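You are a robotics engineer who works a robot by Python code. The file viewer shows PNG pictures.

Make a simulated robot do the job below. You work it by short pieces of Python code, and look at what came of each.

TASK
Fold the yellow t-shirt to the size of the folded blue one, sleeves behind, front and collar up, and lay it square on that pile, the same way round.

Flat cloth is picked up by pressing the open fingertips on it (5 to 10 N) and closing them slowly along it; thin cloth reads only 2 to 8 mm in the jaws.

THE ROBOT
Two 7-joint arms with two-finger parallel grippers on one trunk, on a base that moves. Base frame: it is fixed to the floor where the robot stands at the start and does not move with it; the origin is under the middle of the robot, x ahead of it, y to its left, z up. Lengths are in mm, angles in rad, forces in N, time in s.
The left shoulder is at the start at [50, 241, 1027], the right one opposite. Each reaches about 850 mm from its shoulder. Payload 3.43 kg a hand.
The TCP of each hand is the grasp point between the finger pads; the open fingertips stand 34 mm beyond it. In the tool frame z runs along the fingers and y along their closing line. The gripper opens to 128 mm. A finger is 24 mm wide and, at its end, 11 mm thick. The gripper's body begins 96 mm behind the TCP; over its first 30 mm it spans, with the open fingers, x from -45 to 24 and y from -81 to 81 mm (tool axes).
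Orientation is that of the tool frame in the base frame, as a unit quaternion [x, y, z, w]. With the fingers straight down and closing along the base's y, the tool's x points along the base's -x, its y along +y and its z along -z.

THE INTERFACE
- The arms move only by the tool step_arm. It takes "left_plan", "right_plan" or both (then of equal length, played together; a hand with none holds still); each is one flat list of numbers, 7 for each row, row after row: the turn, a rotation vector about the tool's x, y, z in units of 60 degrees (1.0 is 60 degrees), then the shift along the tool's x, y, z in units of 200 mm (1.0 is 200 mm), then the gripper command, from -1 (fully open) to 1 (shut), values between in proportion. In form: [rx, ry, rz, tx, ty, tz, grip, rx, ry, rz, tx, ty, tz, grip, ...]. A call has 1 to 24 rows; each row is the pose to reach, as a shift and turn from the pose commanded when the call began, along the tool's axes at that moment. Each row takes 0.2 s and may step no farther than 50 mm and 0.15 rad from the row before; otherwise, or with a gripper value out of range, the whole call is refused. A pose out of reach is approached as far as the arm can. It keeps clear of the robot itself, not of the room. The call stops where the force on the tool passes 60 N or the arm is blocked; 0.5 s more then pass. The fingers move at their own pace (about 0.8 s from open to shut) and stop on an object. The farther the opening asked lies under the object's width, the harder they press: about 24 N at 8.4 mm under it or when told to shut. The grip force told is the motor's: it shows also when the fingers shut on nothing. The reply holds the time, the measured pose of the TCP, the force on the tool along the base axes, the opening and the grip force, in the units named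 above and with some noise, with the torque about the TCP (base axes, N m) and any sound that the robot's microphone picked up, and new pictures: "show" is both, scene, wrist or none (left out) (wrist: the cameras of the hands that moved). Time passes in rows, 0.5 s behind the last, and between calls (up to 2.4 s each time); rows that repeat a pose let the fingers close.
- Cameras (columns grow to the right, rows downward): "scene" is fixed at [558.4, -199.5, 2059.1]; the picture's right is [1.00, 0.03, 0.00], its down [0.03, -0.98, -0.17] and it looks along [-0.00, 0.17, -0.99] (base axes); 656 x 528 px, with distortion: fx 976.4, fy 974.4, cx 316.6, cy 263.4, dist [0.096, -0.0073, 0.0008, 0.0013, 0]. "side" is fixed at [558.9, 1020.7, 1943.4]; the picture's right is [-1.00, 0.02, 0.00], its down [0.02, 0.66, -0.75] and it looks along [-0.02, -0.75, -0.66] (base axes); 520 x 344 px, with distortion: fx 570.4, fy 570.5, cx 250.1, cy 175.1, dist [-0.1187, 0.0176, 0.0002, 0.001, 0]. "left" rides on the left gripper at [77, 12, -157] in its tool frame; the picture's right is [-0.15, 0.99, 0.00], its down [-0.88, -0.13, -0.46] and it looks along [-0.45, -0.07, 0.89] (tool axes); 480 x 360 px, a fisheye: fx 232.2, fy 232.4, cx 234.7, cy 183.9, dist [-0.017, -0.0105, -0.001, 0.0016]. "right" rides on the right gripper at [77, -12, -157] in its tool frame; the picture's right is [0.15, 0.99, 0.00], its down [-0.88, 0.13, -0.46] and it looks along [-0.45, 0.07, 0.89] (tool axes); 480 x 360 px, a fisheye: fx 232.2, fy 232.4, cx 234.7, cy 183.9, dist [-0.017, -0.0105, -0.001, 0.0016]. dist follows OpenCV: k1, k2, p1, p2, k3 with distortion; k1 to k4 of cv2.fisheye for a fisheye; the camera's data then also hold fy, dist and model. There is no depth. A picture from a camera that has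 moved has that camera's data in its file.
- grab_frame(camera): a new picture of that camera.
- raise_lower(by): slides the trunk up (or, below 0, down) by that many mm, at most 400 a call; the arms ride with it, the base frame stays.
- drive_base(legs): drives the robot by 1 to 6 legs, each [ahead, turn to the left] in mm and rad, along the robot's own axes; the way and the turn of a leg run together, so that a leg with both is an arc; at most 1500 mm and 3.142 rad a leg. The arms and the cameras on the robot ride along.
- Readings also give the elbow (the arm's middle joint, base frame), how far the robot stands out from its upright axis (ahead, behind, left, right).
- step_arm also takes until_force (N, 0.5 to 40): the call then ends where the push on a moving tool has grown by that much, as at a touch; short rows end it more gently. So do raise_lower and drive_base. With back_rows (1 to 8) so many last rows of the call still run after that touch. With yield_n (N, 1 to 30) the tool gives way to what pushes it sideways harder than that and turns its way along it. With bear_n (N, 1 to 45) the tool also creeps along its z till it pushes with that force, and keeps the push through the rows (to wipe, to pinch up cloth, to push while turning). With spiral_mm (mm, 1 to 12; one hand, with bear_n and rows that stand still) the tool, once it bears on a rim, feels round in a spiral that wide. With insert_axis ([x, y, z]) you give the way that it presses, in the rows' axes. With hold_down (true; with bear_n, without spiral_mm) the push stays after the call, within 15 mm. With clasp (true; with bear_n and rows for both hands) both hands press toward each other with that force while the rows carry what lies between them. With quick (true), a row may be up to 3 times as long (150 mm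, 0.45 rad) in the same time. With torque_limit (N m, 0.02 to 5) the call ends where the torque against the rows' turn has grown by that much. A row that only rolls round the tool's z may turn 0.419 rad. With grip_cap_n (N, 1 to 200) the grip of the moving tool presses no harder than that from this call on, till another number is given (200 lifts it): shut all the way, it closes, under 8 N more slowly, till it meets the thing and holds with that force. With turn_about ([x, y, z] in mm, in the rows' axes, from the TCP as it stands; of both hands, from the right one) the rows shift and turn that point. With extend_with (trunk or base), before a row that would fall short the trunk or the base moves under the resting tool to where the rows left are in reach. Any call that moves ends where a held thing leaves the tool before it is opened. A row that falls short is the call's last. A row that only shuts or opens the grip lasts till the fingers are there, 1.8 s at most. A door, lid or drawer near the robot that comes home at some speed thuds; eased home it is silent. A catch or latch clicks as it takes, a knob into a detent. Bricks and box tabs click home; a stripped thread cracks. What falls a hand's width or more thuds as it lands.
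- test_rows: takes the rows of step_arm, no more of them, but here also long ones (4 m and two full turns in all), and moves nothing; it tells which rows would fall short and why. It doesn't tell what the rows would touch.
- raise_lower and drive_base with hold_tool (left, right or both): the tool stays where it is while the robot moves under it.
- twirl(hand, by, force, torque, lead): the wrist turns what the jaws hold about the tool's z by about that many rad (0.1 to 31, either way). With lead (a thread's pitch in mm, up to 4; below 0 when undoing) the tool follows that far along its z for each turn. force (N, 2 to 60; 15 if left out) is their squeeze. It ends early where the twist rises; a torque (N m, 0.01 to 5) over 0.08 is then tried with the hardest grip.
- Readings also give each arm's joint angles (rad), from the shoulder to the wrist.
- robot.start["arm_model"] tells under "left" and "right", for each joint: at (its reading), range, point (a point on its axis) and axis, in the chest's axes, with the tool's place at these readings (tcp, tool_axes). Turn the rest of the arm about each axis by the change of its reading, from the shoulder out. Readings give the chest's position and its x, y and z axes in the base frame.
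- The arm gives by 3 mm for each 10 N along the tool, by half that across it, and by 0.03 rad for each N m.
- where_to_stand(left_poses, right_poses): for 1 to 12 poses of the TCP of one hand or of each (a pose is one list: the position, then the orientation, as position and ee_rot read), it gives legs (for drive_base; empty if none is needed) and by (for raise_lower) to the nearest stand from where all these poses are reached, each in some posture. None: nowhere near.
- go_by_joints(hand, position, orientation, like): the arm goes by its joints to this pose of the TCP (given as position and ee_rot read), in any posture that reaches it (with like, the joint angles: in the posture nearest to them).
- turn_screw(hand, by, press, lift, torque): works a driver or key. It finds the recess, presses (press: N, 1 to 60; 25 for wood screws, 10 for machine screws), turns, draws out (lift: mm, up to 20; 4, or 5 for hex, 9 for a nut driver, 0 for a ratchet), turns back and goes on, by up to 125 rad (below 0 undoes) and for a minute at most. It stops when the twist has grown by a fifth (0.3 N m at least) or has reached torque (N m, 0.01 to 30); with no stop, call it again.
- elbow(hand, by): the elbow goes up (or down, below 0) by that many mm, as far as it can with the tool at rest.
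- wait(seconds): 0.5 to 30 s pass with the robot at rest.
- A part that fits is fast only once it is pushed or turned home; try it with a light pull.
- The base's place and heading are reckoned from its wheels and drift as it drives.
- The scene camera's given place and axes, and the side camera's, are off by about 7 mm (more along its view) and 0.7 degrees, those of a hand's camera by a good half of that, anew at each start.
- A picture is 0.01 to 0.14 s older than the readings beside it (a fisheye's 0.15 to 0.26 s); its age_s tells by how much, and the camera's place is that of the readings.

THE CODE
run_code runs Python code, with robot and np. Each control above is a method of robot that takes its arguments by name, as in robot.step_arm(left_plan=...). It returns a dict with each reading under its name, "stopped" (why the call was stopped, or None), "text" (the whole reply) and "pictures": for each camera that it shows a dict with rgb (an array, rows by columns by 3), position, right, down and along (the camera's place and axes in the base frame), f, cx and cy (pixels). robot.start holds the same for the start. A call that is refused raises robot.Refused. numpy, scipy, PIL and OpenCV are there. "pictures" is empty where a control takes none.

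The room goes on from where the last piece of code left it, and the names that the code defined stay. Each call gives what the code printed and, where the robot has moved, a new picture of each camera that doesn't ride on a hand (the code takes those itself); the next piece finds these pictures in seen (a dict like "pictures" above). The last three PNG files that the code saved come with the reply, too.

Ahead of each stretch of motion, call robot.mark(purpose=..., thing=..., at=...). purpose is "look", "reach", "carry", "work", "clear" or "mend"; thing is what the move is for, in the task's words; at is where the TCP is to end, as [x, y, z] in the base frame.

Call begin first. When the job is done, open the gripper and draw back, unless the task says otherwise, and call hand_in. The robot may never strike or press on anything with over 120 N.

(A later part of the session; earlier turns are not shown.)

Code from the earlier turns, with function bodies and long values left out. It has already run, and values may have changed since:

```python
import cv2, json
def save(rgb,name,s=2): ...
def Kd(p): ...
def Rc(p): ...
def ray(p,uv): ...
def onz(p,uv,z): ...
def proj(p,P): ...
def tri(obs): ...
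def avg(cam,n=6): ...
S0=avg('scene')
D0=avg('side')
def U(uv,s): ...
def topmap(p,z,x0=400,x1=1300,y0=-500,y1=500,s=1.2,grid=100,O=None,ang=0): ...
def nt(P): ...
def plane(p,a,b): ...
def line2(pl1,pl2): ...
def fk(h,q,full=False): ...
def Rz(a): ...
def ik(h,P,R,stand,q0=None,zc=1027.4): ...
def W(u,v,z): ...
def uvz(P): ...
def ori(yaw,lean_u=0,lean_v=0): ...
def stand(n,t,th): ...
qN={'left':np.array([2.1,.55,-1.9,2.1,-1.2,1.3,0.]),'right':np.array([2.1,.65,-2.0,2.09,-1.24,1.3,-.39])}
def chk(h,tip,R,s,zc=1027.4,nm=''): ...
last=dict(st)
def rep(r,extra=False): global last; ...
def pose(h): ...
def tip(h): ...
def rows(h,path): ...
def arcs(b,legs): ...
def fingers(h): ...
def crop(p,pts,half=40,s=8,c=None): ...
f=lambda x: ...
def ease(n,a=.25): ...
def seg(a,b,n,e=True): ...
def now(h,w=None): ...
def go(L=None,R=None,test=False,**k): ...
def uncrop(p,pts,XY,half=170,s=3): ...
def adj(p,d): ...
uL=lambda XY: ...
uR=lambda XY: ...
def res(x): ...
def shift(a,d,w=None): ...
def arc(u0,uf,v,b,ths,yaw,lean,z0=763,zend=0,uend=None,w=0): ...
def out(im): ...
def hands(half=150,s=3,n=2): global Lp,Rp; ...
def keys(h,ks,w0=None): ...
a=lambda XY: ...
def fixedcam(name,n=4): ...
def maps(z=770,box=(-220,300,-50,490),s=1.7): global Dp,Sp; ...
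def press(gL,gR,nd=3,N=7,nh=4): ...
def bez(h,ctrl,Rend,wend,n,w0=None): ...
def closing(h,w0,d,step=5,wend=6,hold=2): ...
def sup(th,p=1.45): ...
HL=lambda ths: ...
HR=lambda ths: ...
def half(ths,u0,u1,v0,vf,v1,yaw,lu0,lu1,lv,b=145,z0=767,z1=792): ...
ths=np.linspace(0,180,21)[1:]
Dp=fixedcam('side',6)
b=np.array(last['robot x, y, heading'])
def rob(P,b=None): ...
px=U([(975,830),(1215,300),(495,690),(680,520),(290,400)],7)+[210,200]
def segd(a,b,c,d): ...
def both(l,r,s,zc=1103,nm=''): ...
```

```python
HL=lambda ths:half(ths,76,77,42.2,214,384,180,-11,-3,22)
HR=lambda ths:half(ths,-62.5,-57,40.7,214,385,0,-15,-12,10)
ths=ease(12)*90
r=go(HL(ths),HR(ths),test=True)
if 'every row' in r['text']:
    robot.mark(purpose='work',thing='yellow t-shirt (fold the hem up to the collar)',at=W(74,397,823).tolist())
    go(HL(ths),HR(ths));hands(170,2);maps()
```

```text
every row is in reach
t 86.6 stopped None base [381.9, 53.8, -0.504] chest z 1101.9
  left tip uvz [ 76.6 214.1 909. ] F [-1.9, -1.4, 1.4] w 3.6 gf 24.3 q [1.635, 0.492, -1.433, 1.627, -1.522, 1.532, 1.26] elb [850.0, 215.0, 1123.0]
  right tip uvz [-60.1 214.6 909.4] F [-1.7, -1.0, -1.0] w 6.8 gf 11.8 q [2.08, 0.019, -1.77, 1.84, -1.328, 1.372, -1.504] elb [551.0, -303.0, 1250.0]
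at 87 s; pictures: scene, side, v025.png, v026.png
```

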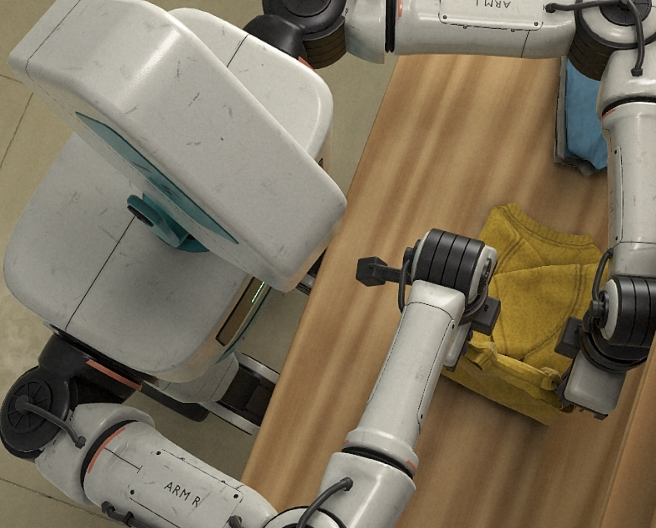

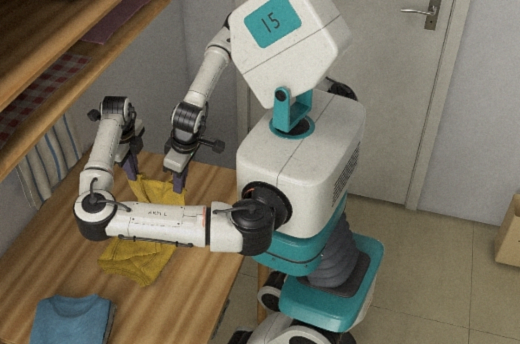

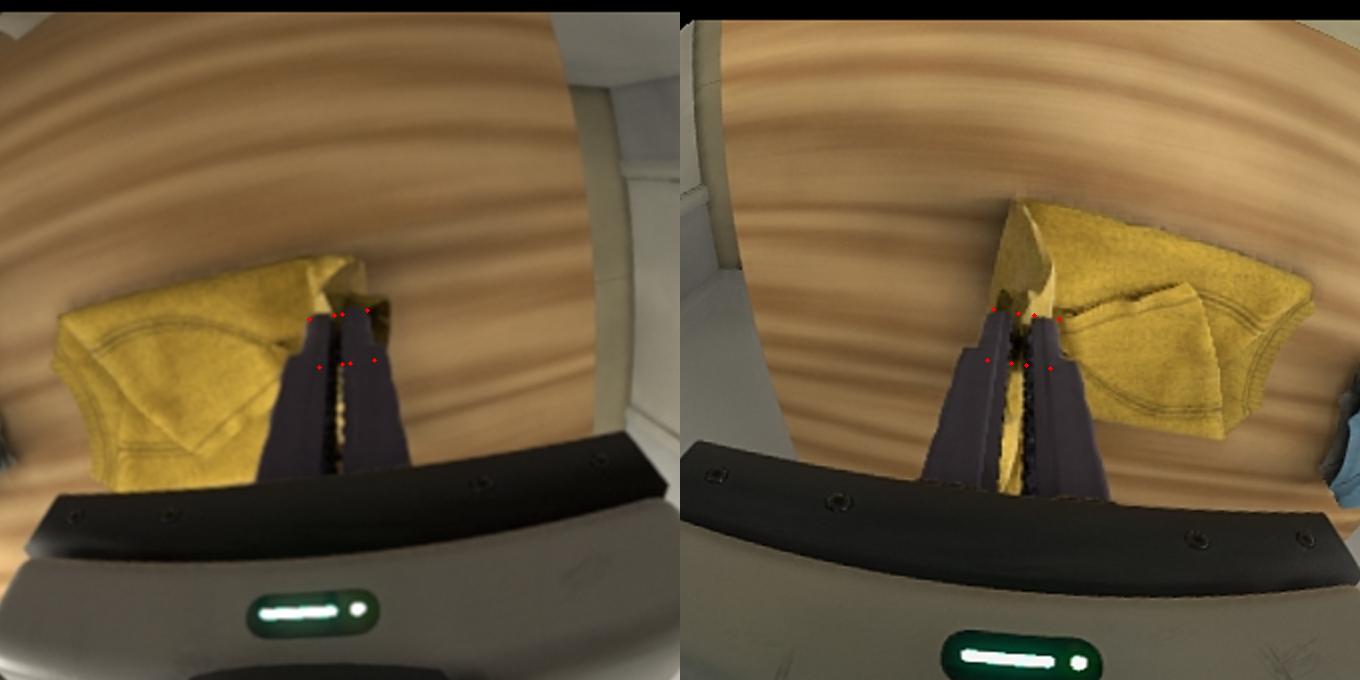

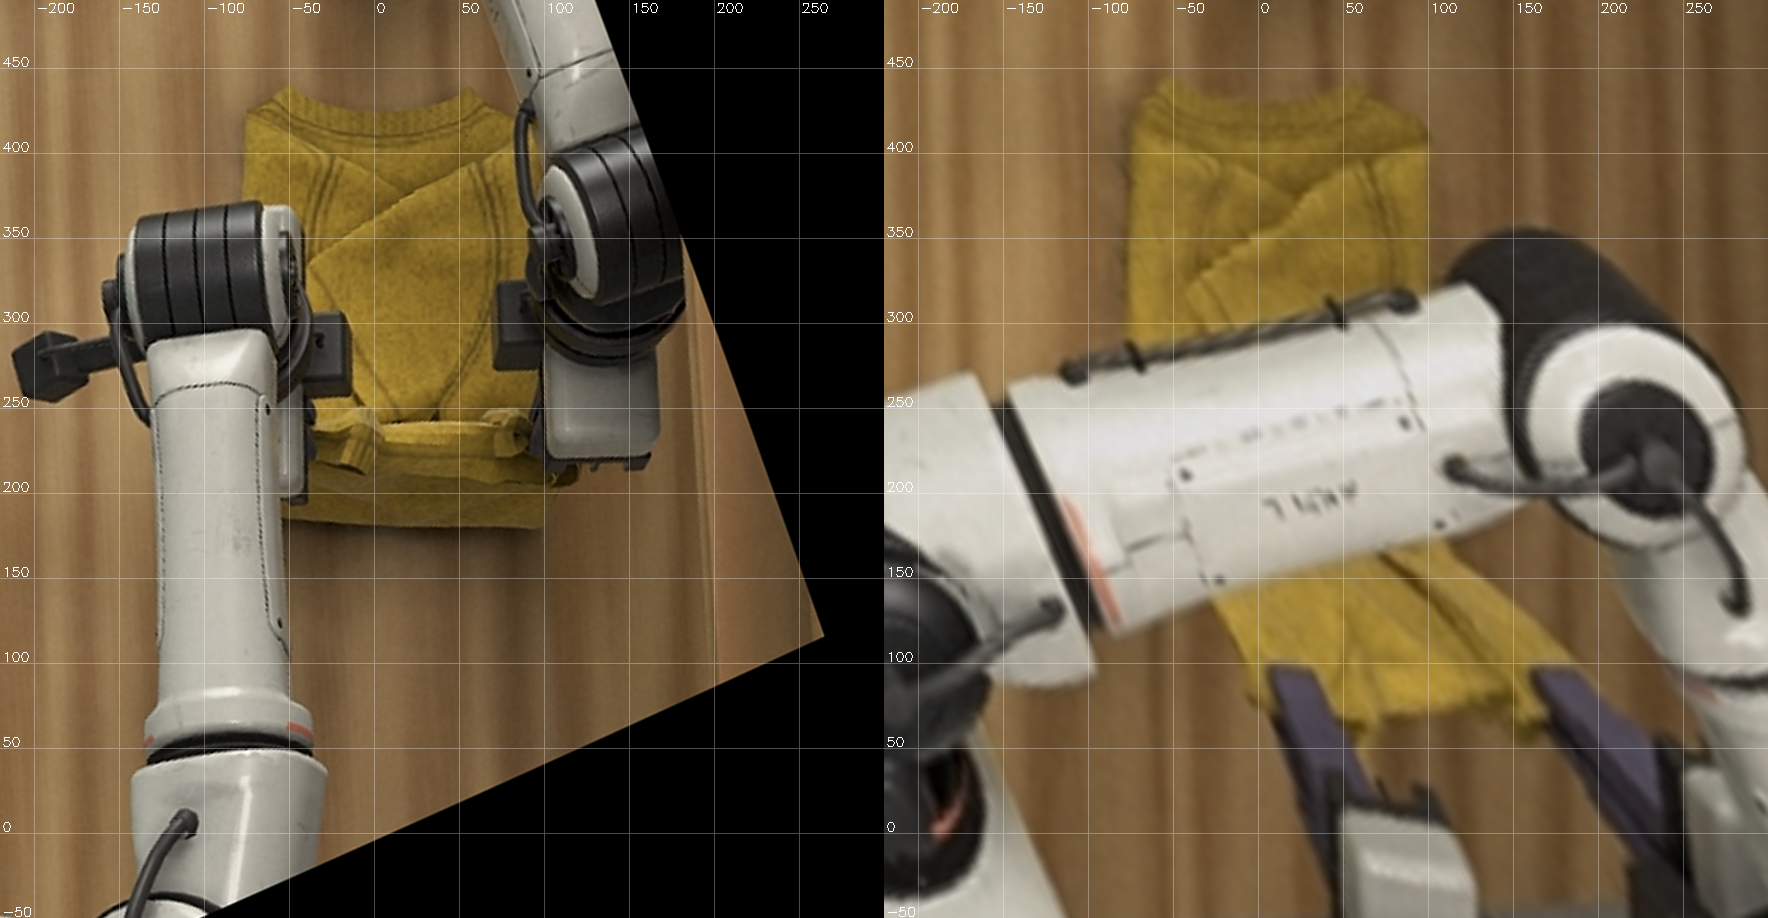

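```python
r=rep(robot.drive_base(legs=[[0,0.42]],hold_tool='both'))
HL=lambda ths:half(ths,76,77,42.2,214,378,180,-11,-3,22)
HR=lambda ths:half(ths,-62.5,-57,40.7,214,380,0,-15,-12,10)
ths=90+ease(13)*90
t=go(HL(ths),HR(ths),test=True)
if r['stopped'] is None and 'every row' in t['text']:
    go(HL(ths),HR(ths))
hands(170,2);maps()
```

```text
t 91.1 stopped None base [378.5, 54.8, -0.088] chest z 1102.6
  left tip uvz [ 76.6 216.3 909.5] F [-1.5, 0.1, -0.2] w 3.6 gf 23.6 q [1.653, -0.141, -1.436, 1.063, -1.506, 1.522, 0.909] elb [746.0, 200.0, 1130.0]
  right tip uvz [-59.  216.  908.8] F [-0.4, 0.8, -1.0] w 6.8 gf 11.8 q [2.176, 0.426, -1.894, 2.189, -1.312, 1.393, -1.196] elb [641.0, -323.0, 1262.0]
every row is in reach
t 94.1 stopped None base [378.5, 54.8, -0.088] chest z 1103.4
  left tip uvz [ 77.  378.9 792.2] F [-1.4, -1.9, 1.7] w 3.6 gf 23.8 q [1.358, 0.344, -1.417, 1.243, -1.487, 1.33, 0.534] elb [748.0, 350.0, 1043.0]
  right tip uvz [-57.4 379.9 792. ] F [-0.7, -0.4, -0.3] w 6.8 gf 11.8 q [1.841, -0.194, -2.004, 1.496, -1.388, 1.353, -1.227] elb [707.0, -139.0, 1176.0]
at 94 s; pictures: scene, side, v027.png, v028.png
```

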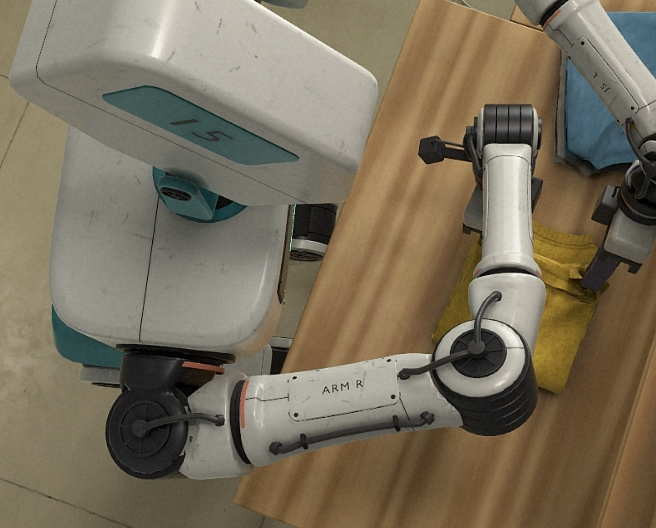

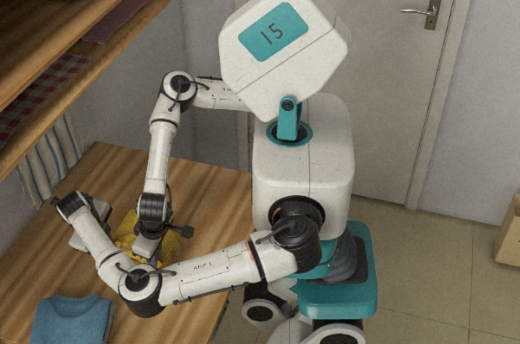

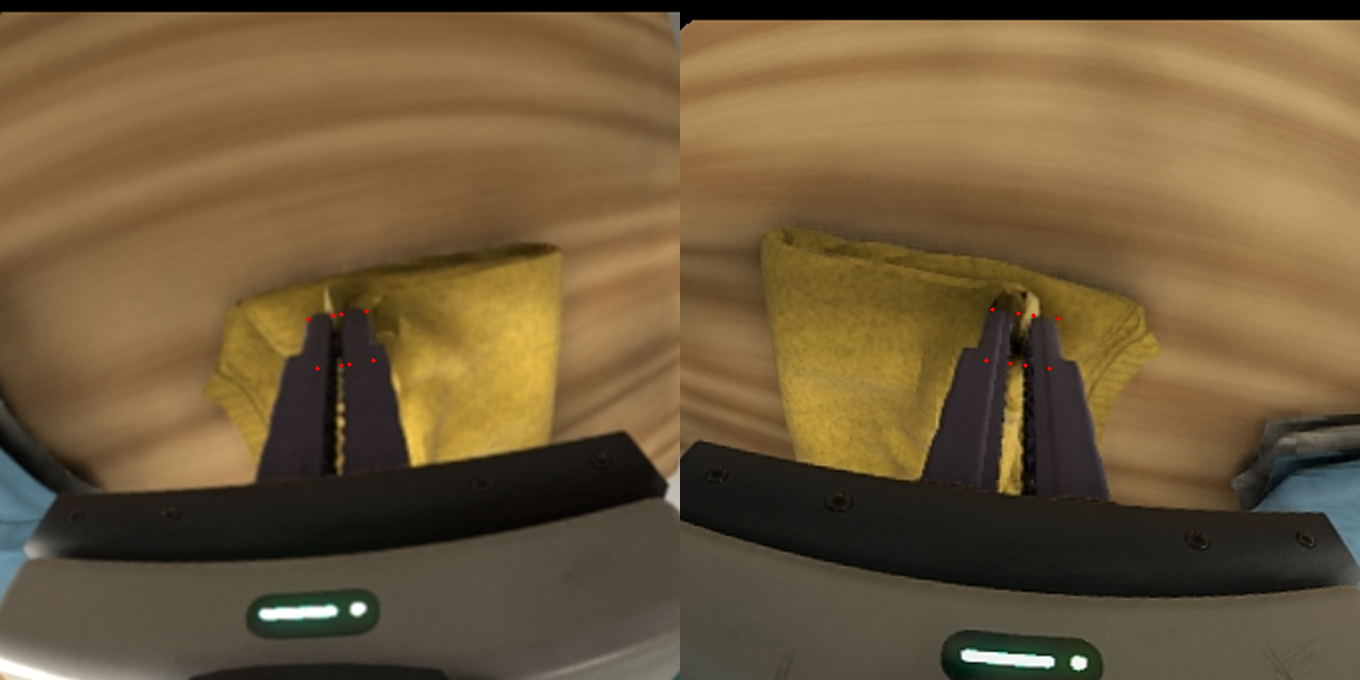

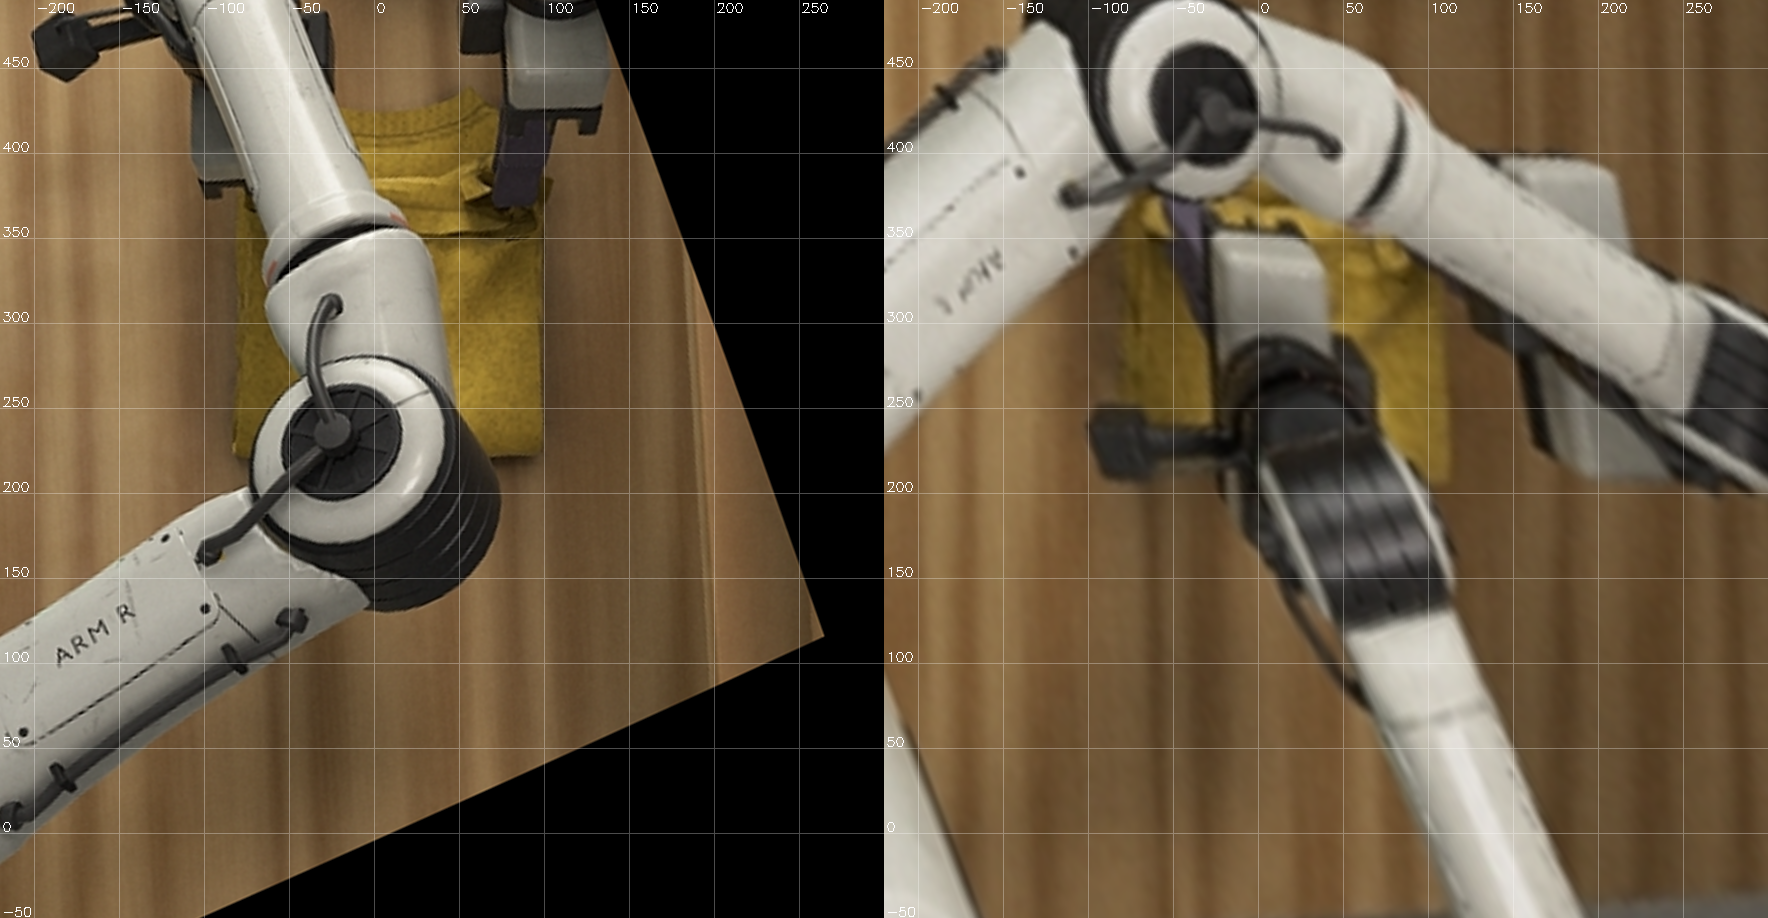

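```python
L=keys('left',[((W(77,380,792),ori(180,-3,22),22),2,False),((W(77,390,812),ori(180,-3,16),22),3,False),((W(72,350,825),ori(180,-3,8),16),3,False)],0)
Rr=keys('right',[((W(-57,381,790),ori(0,-12,10),24),2,False),((W(-57,388,812),ori(0,-12,8),24),3,False),((W(-50,350,825),ori(0,-12,3),16),3,False)],0)
robot.mark(purpose='clear',thing='yellow t-shirt (hem)',at=W(70,355,859).tolist())
t=go(L,Rr,test=True)
if 'every row' in t['text']: go(L,Rr)
hands(150,3);maps()
```

```text
every row is in reach
t 96.5 stopped None base [378.5, 54.8, -0.088] chest z 1101.8
  left tip uvz [ 72.  349.  824.9] F [-1.2, -0.6, 0.4] w 15.8 gf 0.0 q [1.504, 0.18, -1.503, 1.265, -1.581, 1.47, 0.764] elb [760.0, 298.0, 1083.0]
  right tip uvz [-50.  349.7 825.3] F [-0.7, 1.0, 0.0] w 16.0 gf 0.1 q [1.953, 0.002, -1.974, 1.754, -1.422, 1.265, -1.164] elb [700.0, -199.0, 1210.0]
at 97 s; pictures: scene, side, v029.png, v030.png
```

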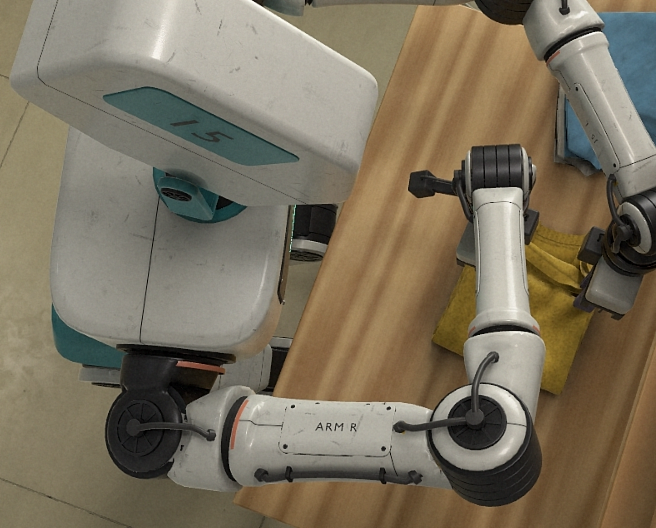

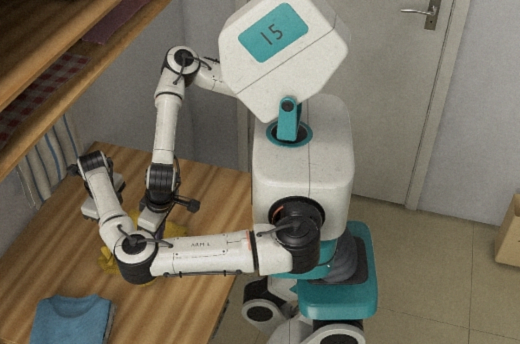

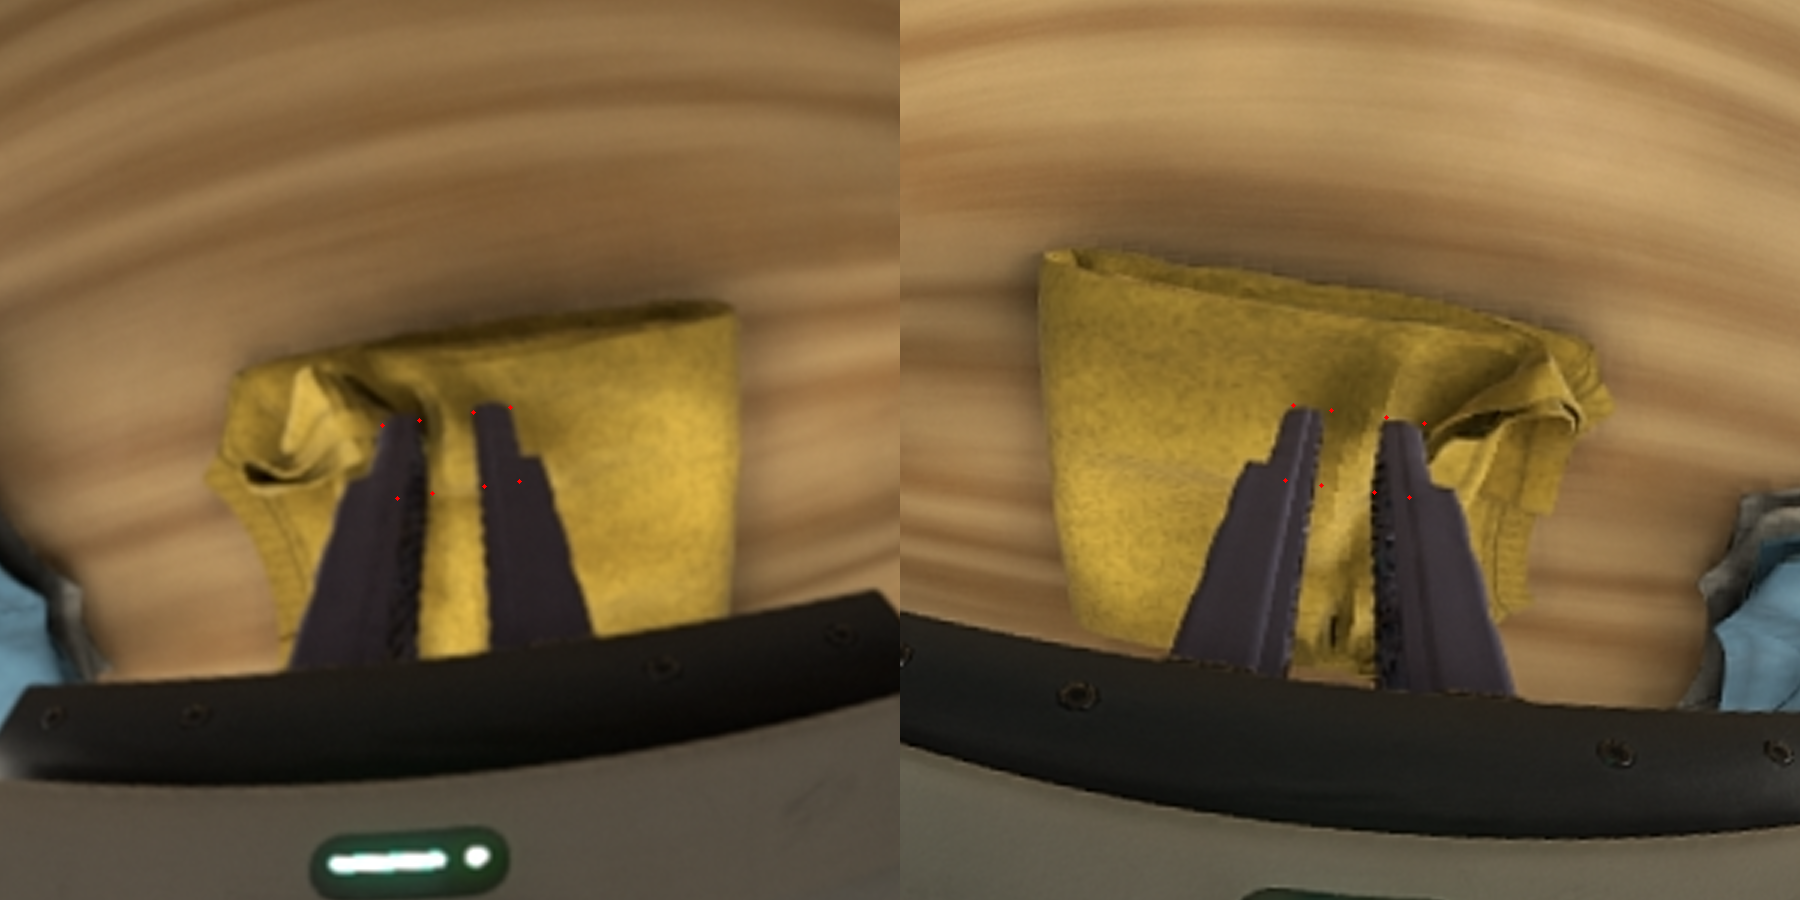

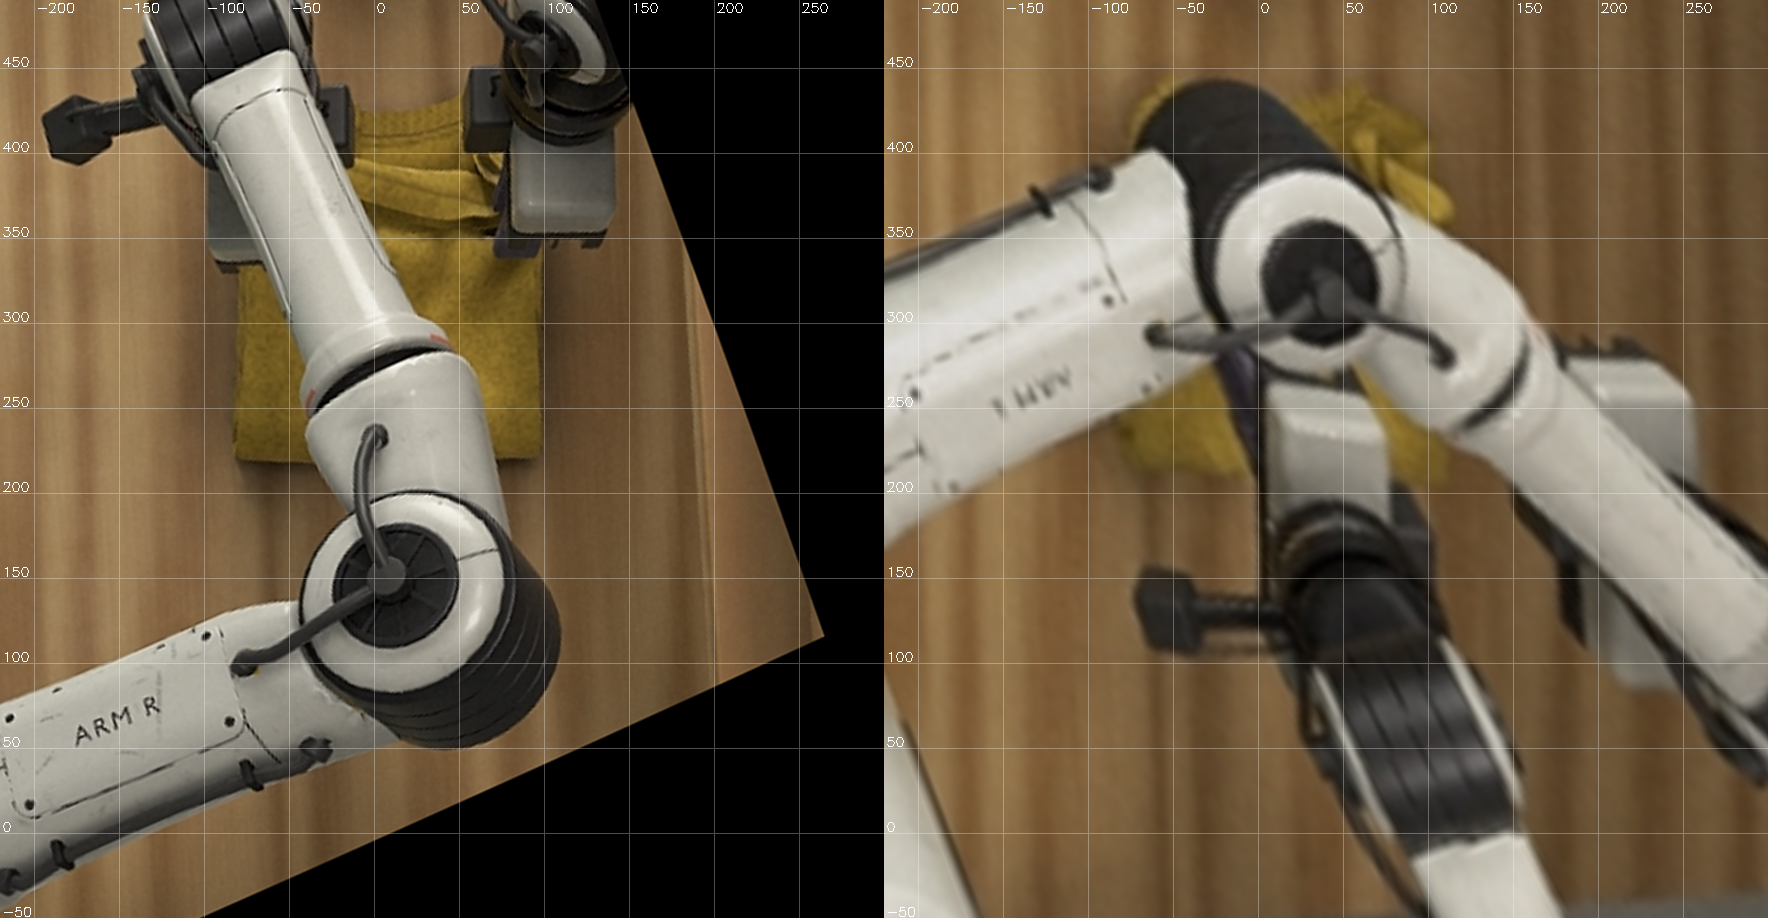

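```python
L=keys('left',[((W(69,330,812),ori(180,0,4),14),2,False),((W(68,326,780),ori(180,2,4),14),3,False),((W(68,380,779),ori(180,2,4),14),6,False),((W(68,428,776),ori(180,2,4),14),5,False),((W(72,438,830),ori(180,0,4),14),3,False)],16)
Rr=keys('right',[((W(-42,332,812),ori(0,-15,2),14),2,False),((W(-40,330,784),ori(0,-16,0),14),3,False),((W(-40,380,783),ori(0,-16,0),14),6,False),((W(-40,426,780),ori(0,-16,0),14),5,False),((W(-45,430,830),ori(0,-14,0),14),3,False)],16)
robot.mark(purpose='work',thing='yellow t-shirt (stroke the hem flat)',at=W(68,430,810).tolist())
t=go(L,Rr,test=True)
if 'every row' in t['text']: go(L,Rr)
hands(150,3);maps()
```

```text
every row is in reach
t 100.9 stopped None base [378.5, 54.8, -0.088] chest z 1103.1
  left tip uvz [ 71.6 438.  830.6] F [-1.4, -0.6, 0.3] w 13.7 gf 0.1 q [1.538, 0.281, -1.524, 1.197, -1.555, 1.562, 0.604] elb [758.0, 329.0, 1094.0]
  right tip uvz [-45.  430.9 830.7] F [-0.7, -1.7, -0.1] w 12.9 gf 0.2 q [1.89, -0.178, -1.925, 1.477, -1.44, 1.286, -1.225] elb [703.0, -143.0, 1191.0]
at 101 s; pictures: scene, side, v031.png, v032.png
```

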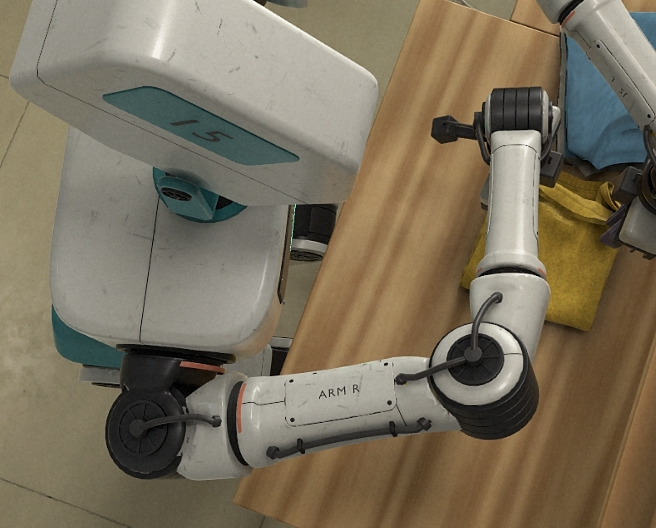

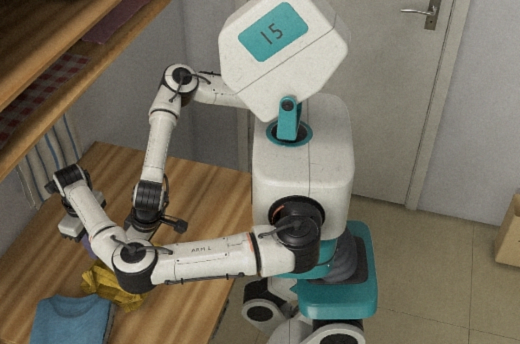

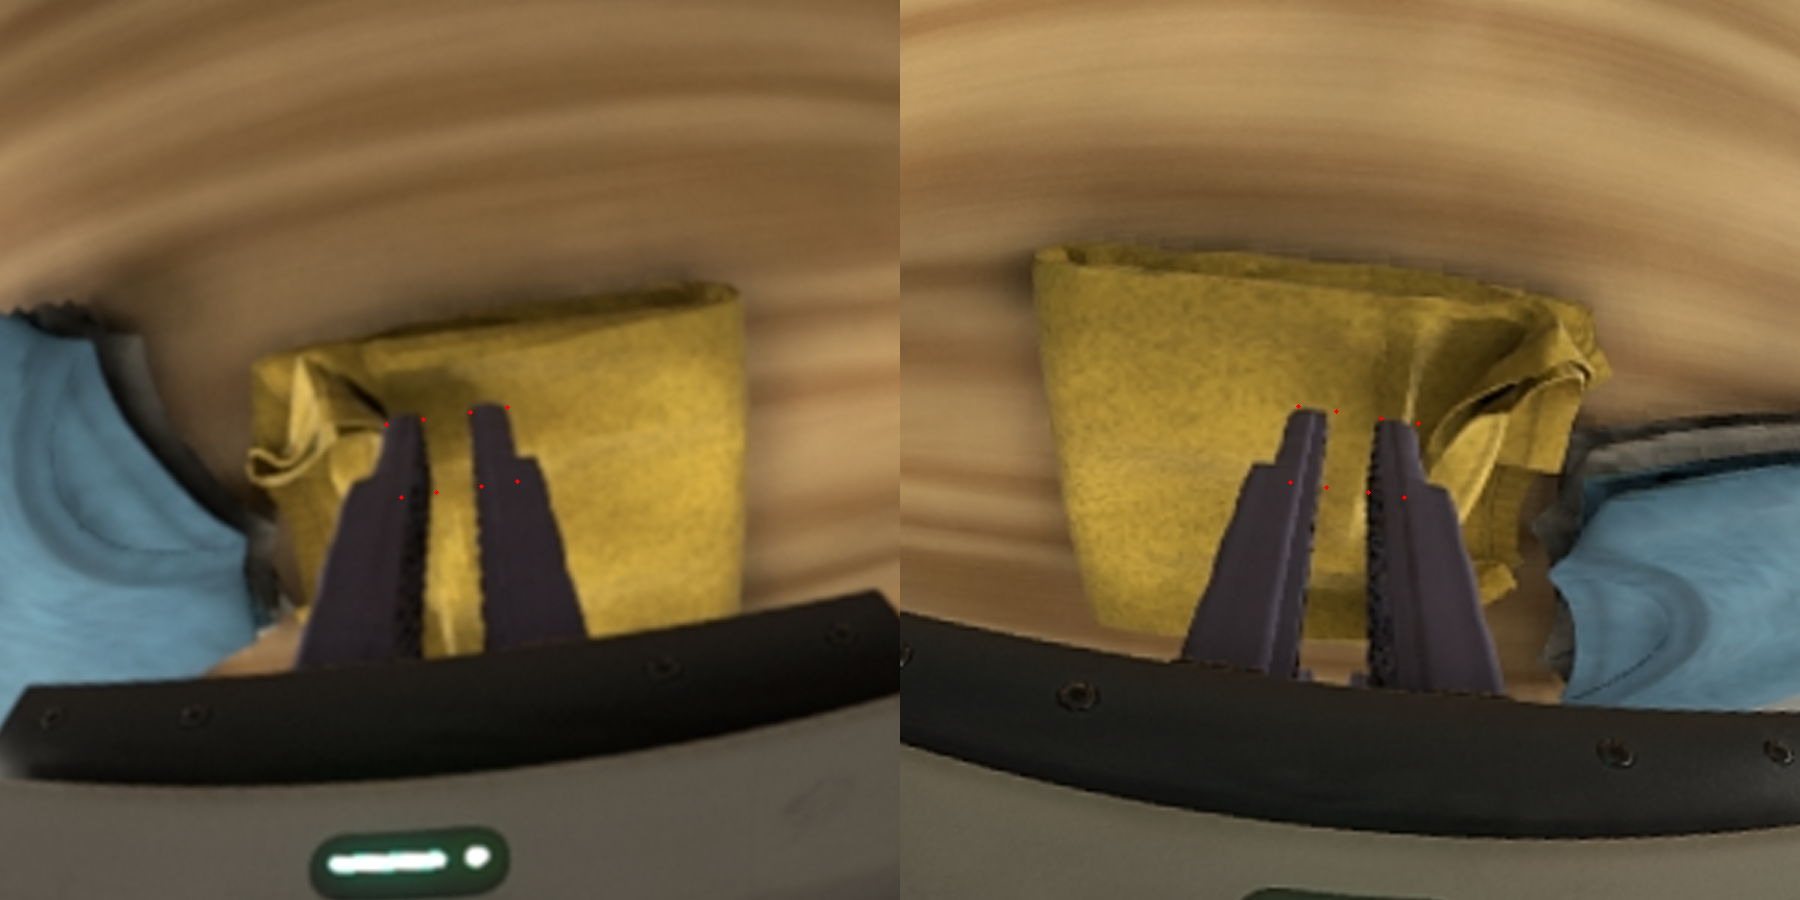

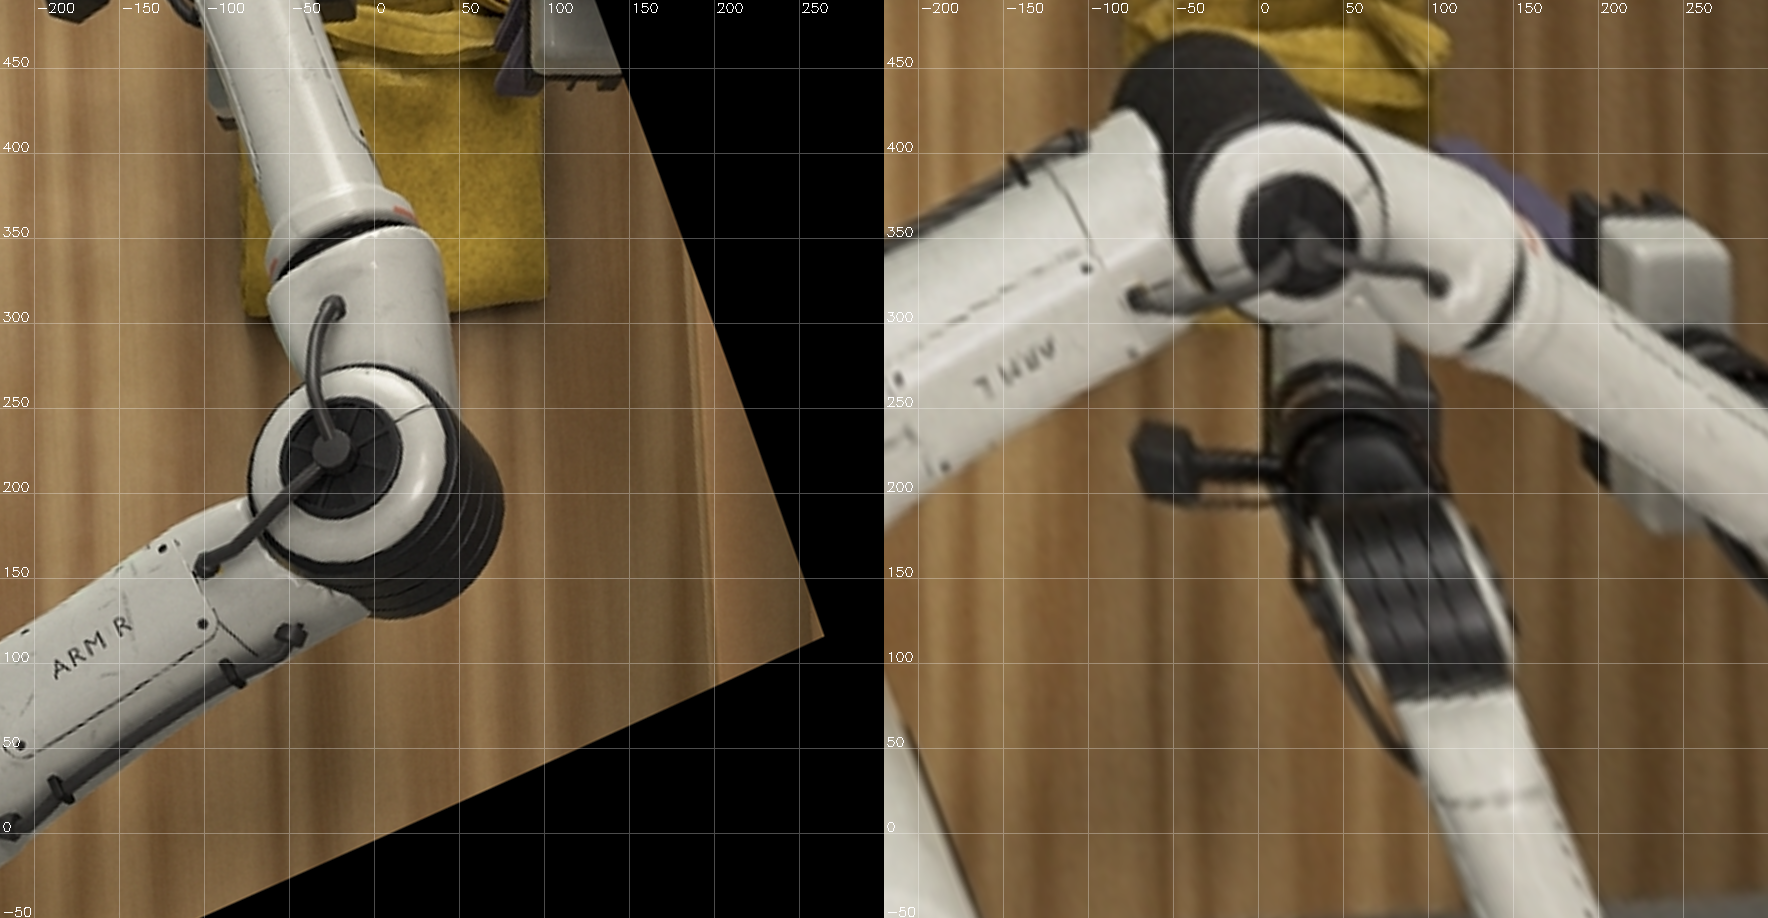

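```python
Sp=fixedcam('scene',8);Dp=fixedcam('side',8);hands(150,3,6)
up=lambda im,s:cv2.resize(im,None,fx=s,fy=s,interpolation=cv2.INTER_CUBIC)
out(np.hstack([up(Sp['rgb'][100:260,520:],6),up(S0['rgb'][100:260,520:],6)]))
out(np.vstack([up(Dp['rgb'][255:,20:170],8),up(D0['rgb'][255:,20:170],8)]))
out(np.hstack([up(Lp['rgb'][120:260,140:260],7),up(Rp['rgb'][110:250,220:350],7)]))
```

```text
at 101 s; pictures: v034.png, v035.png, v036.png
```

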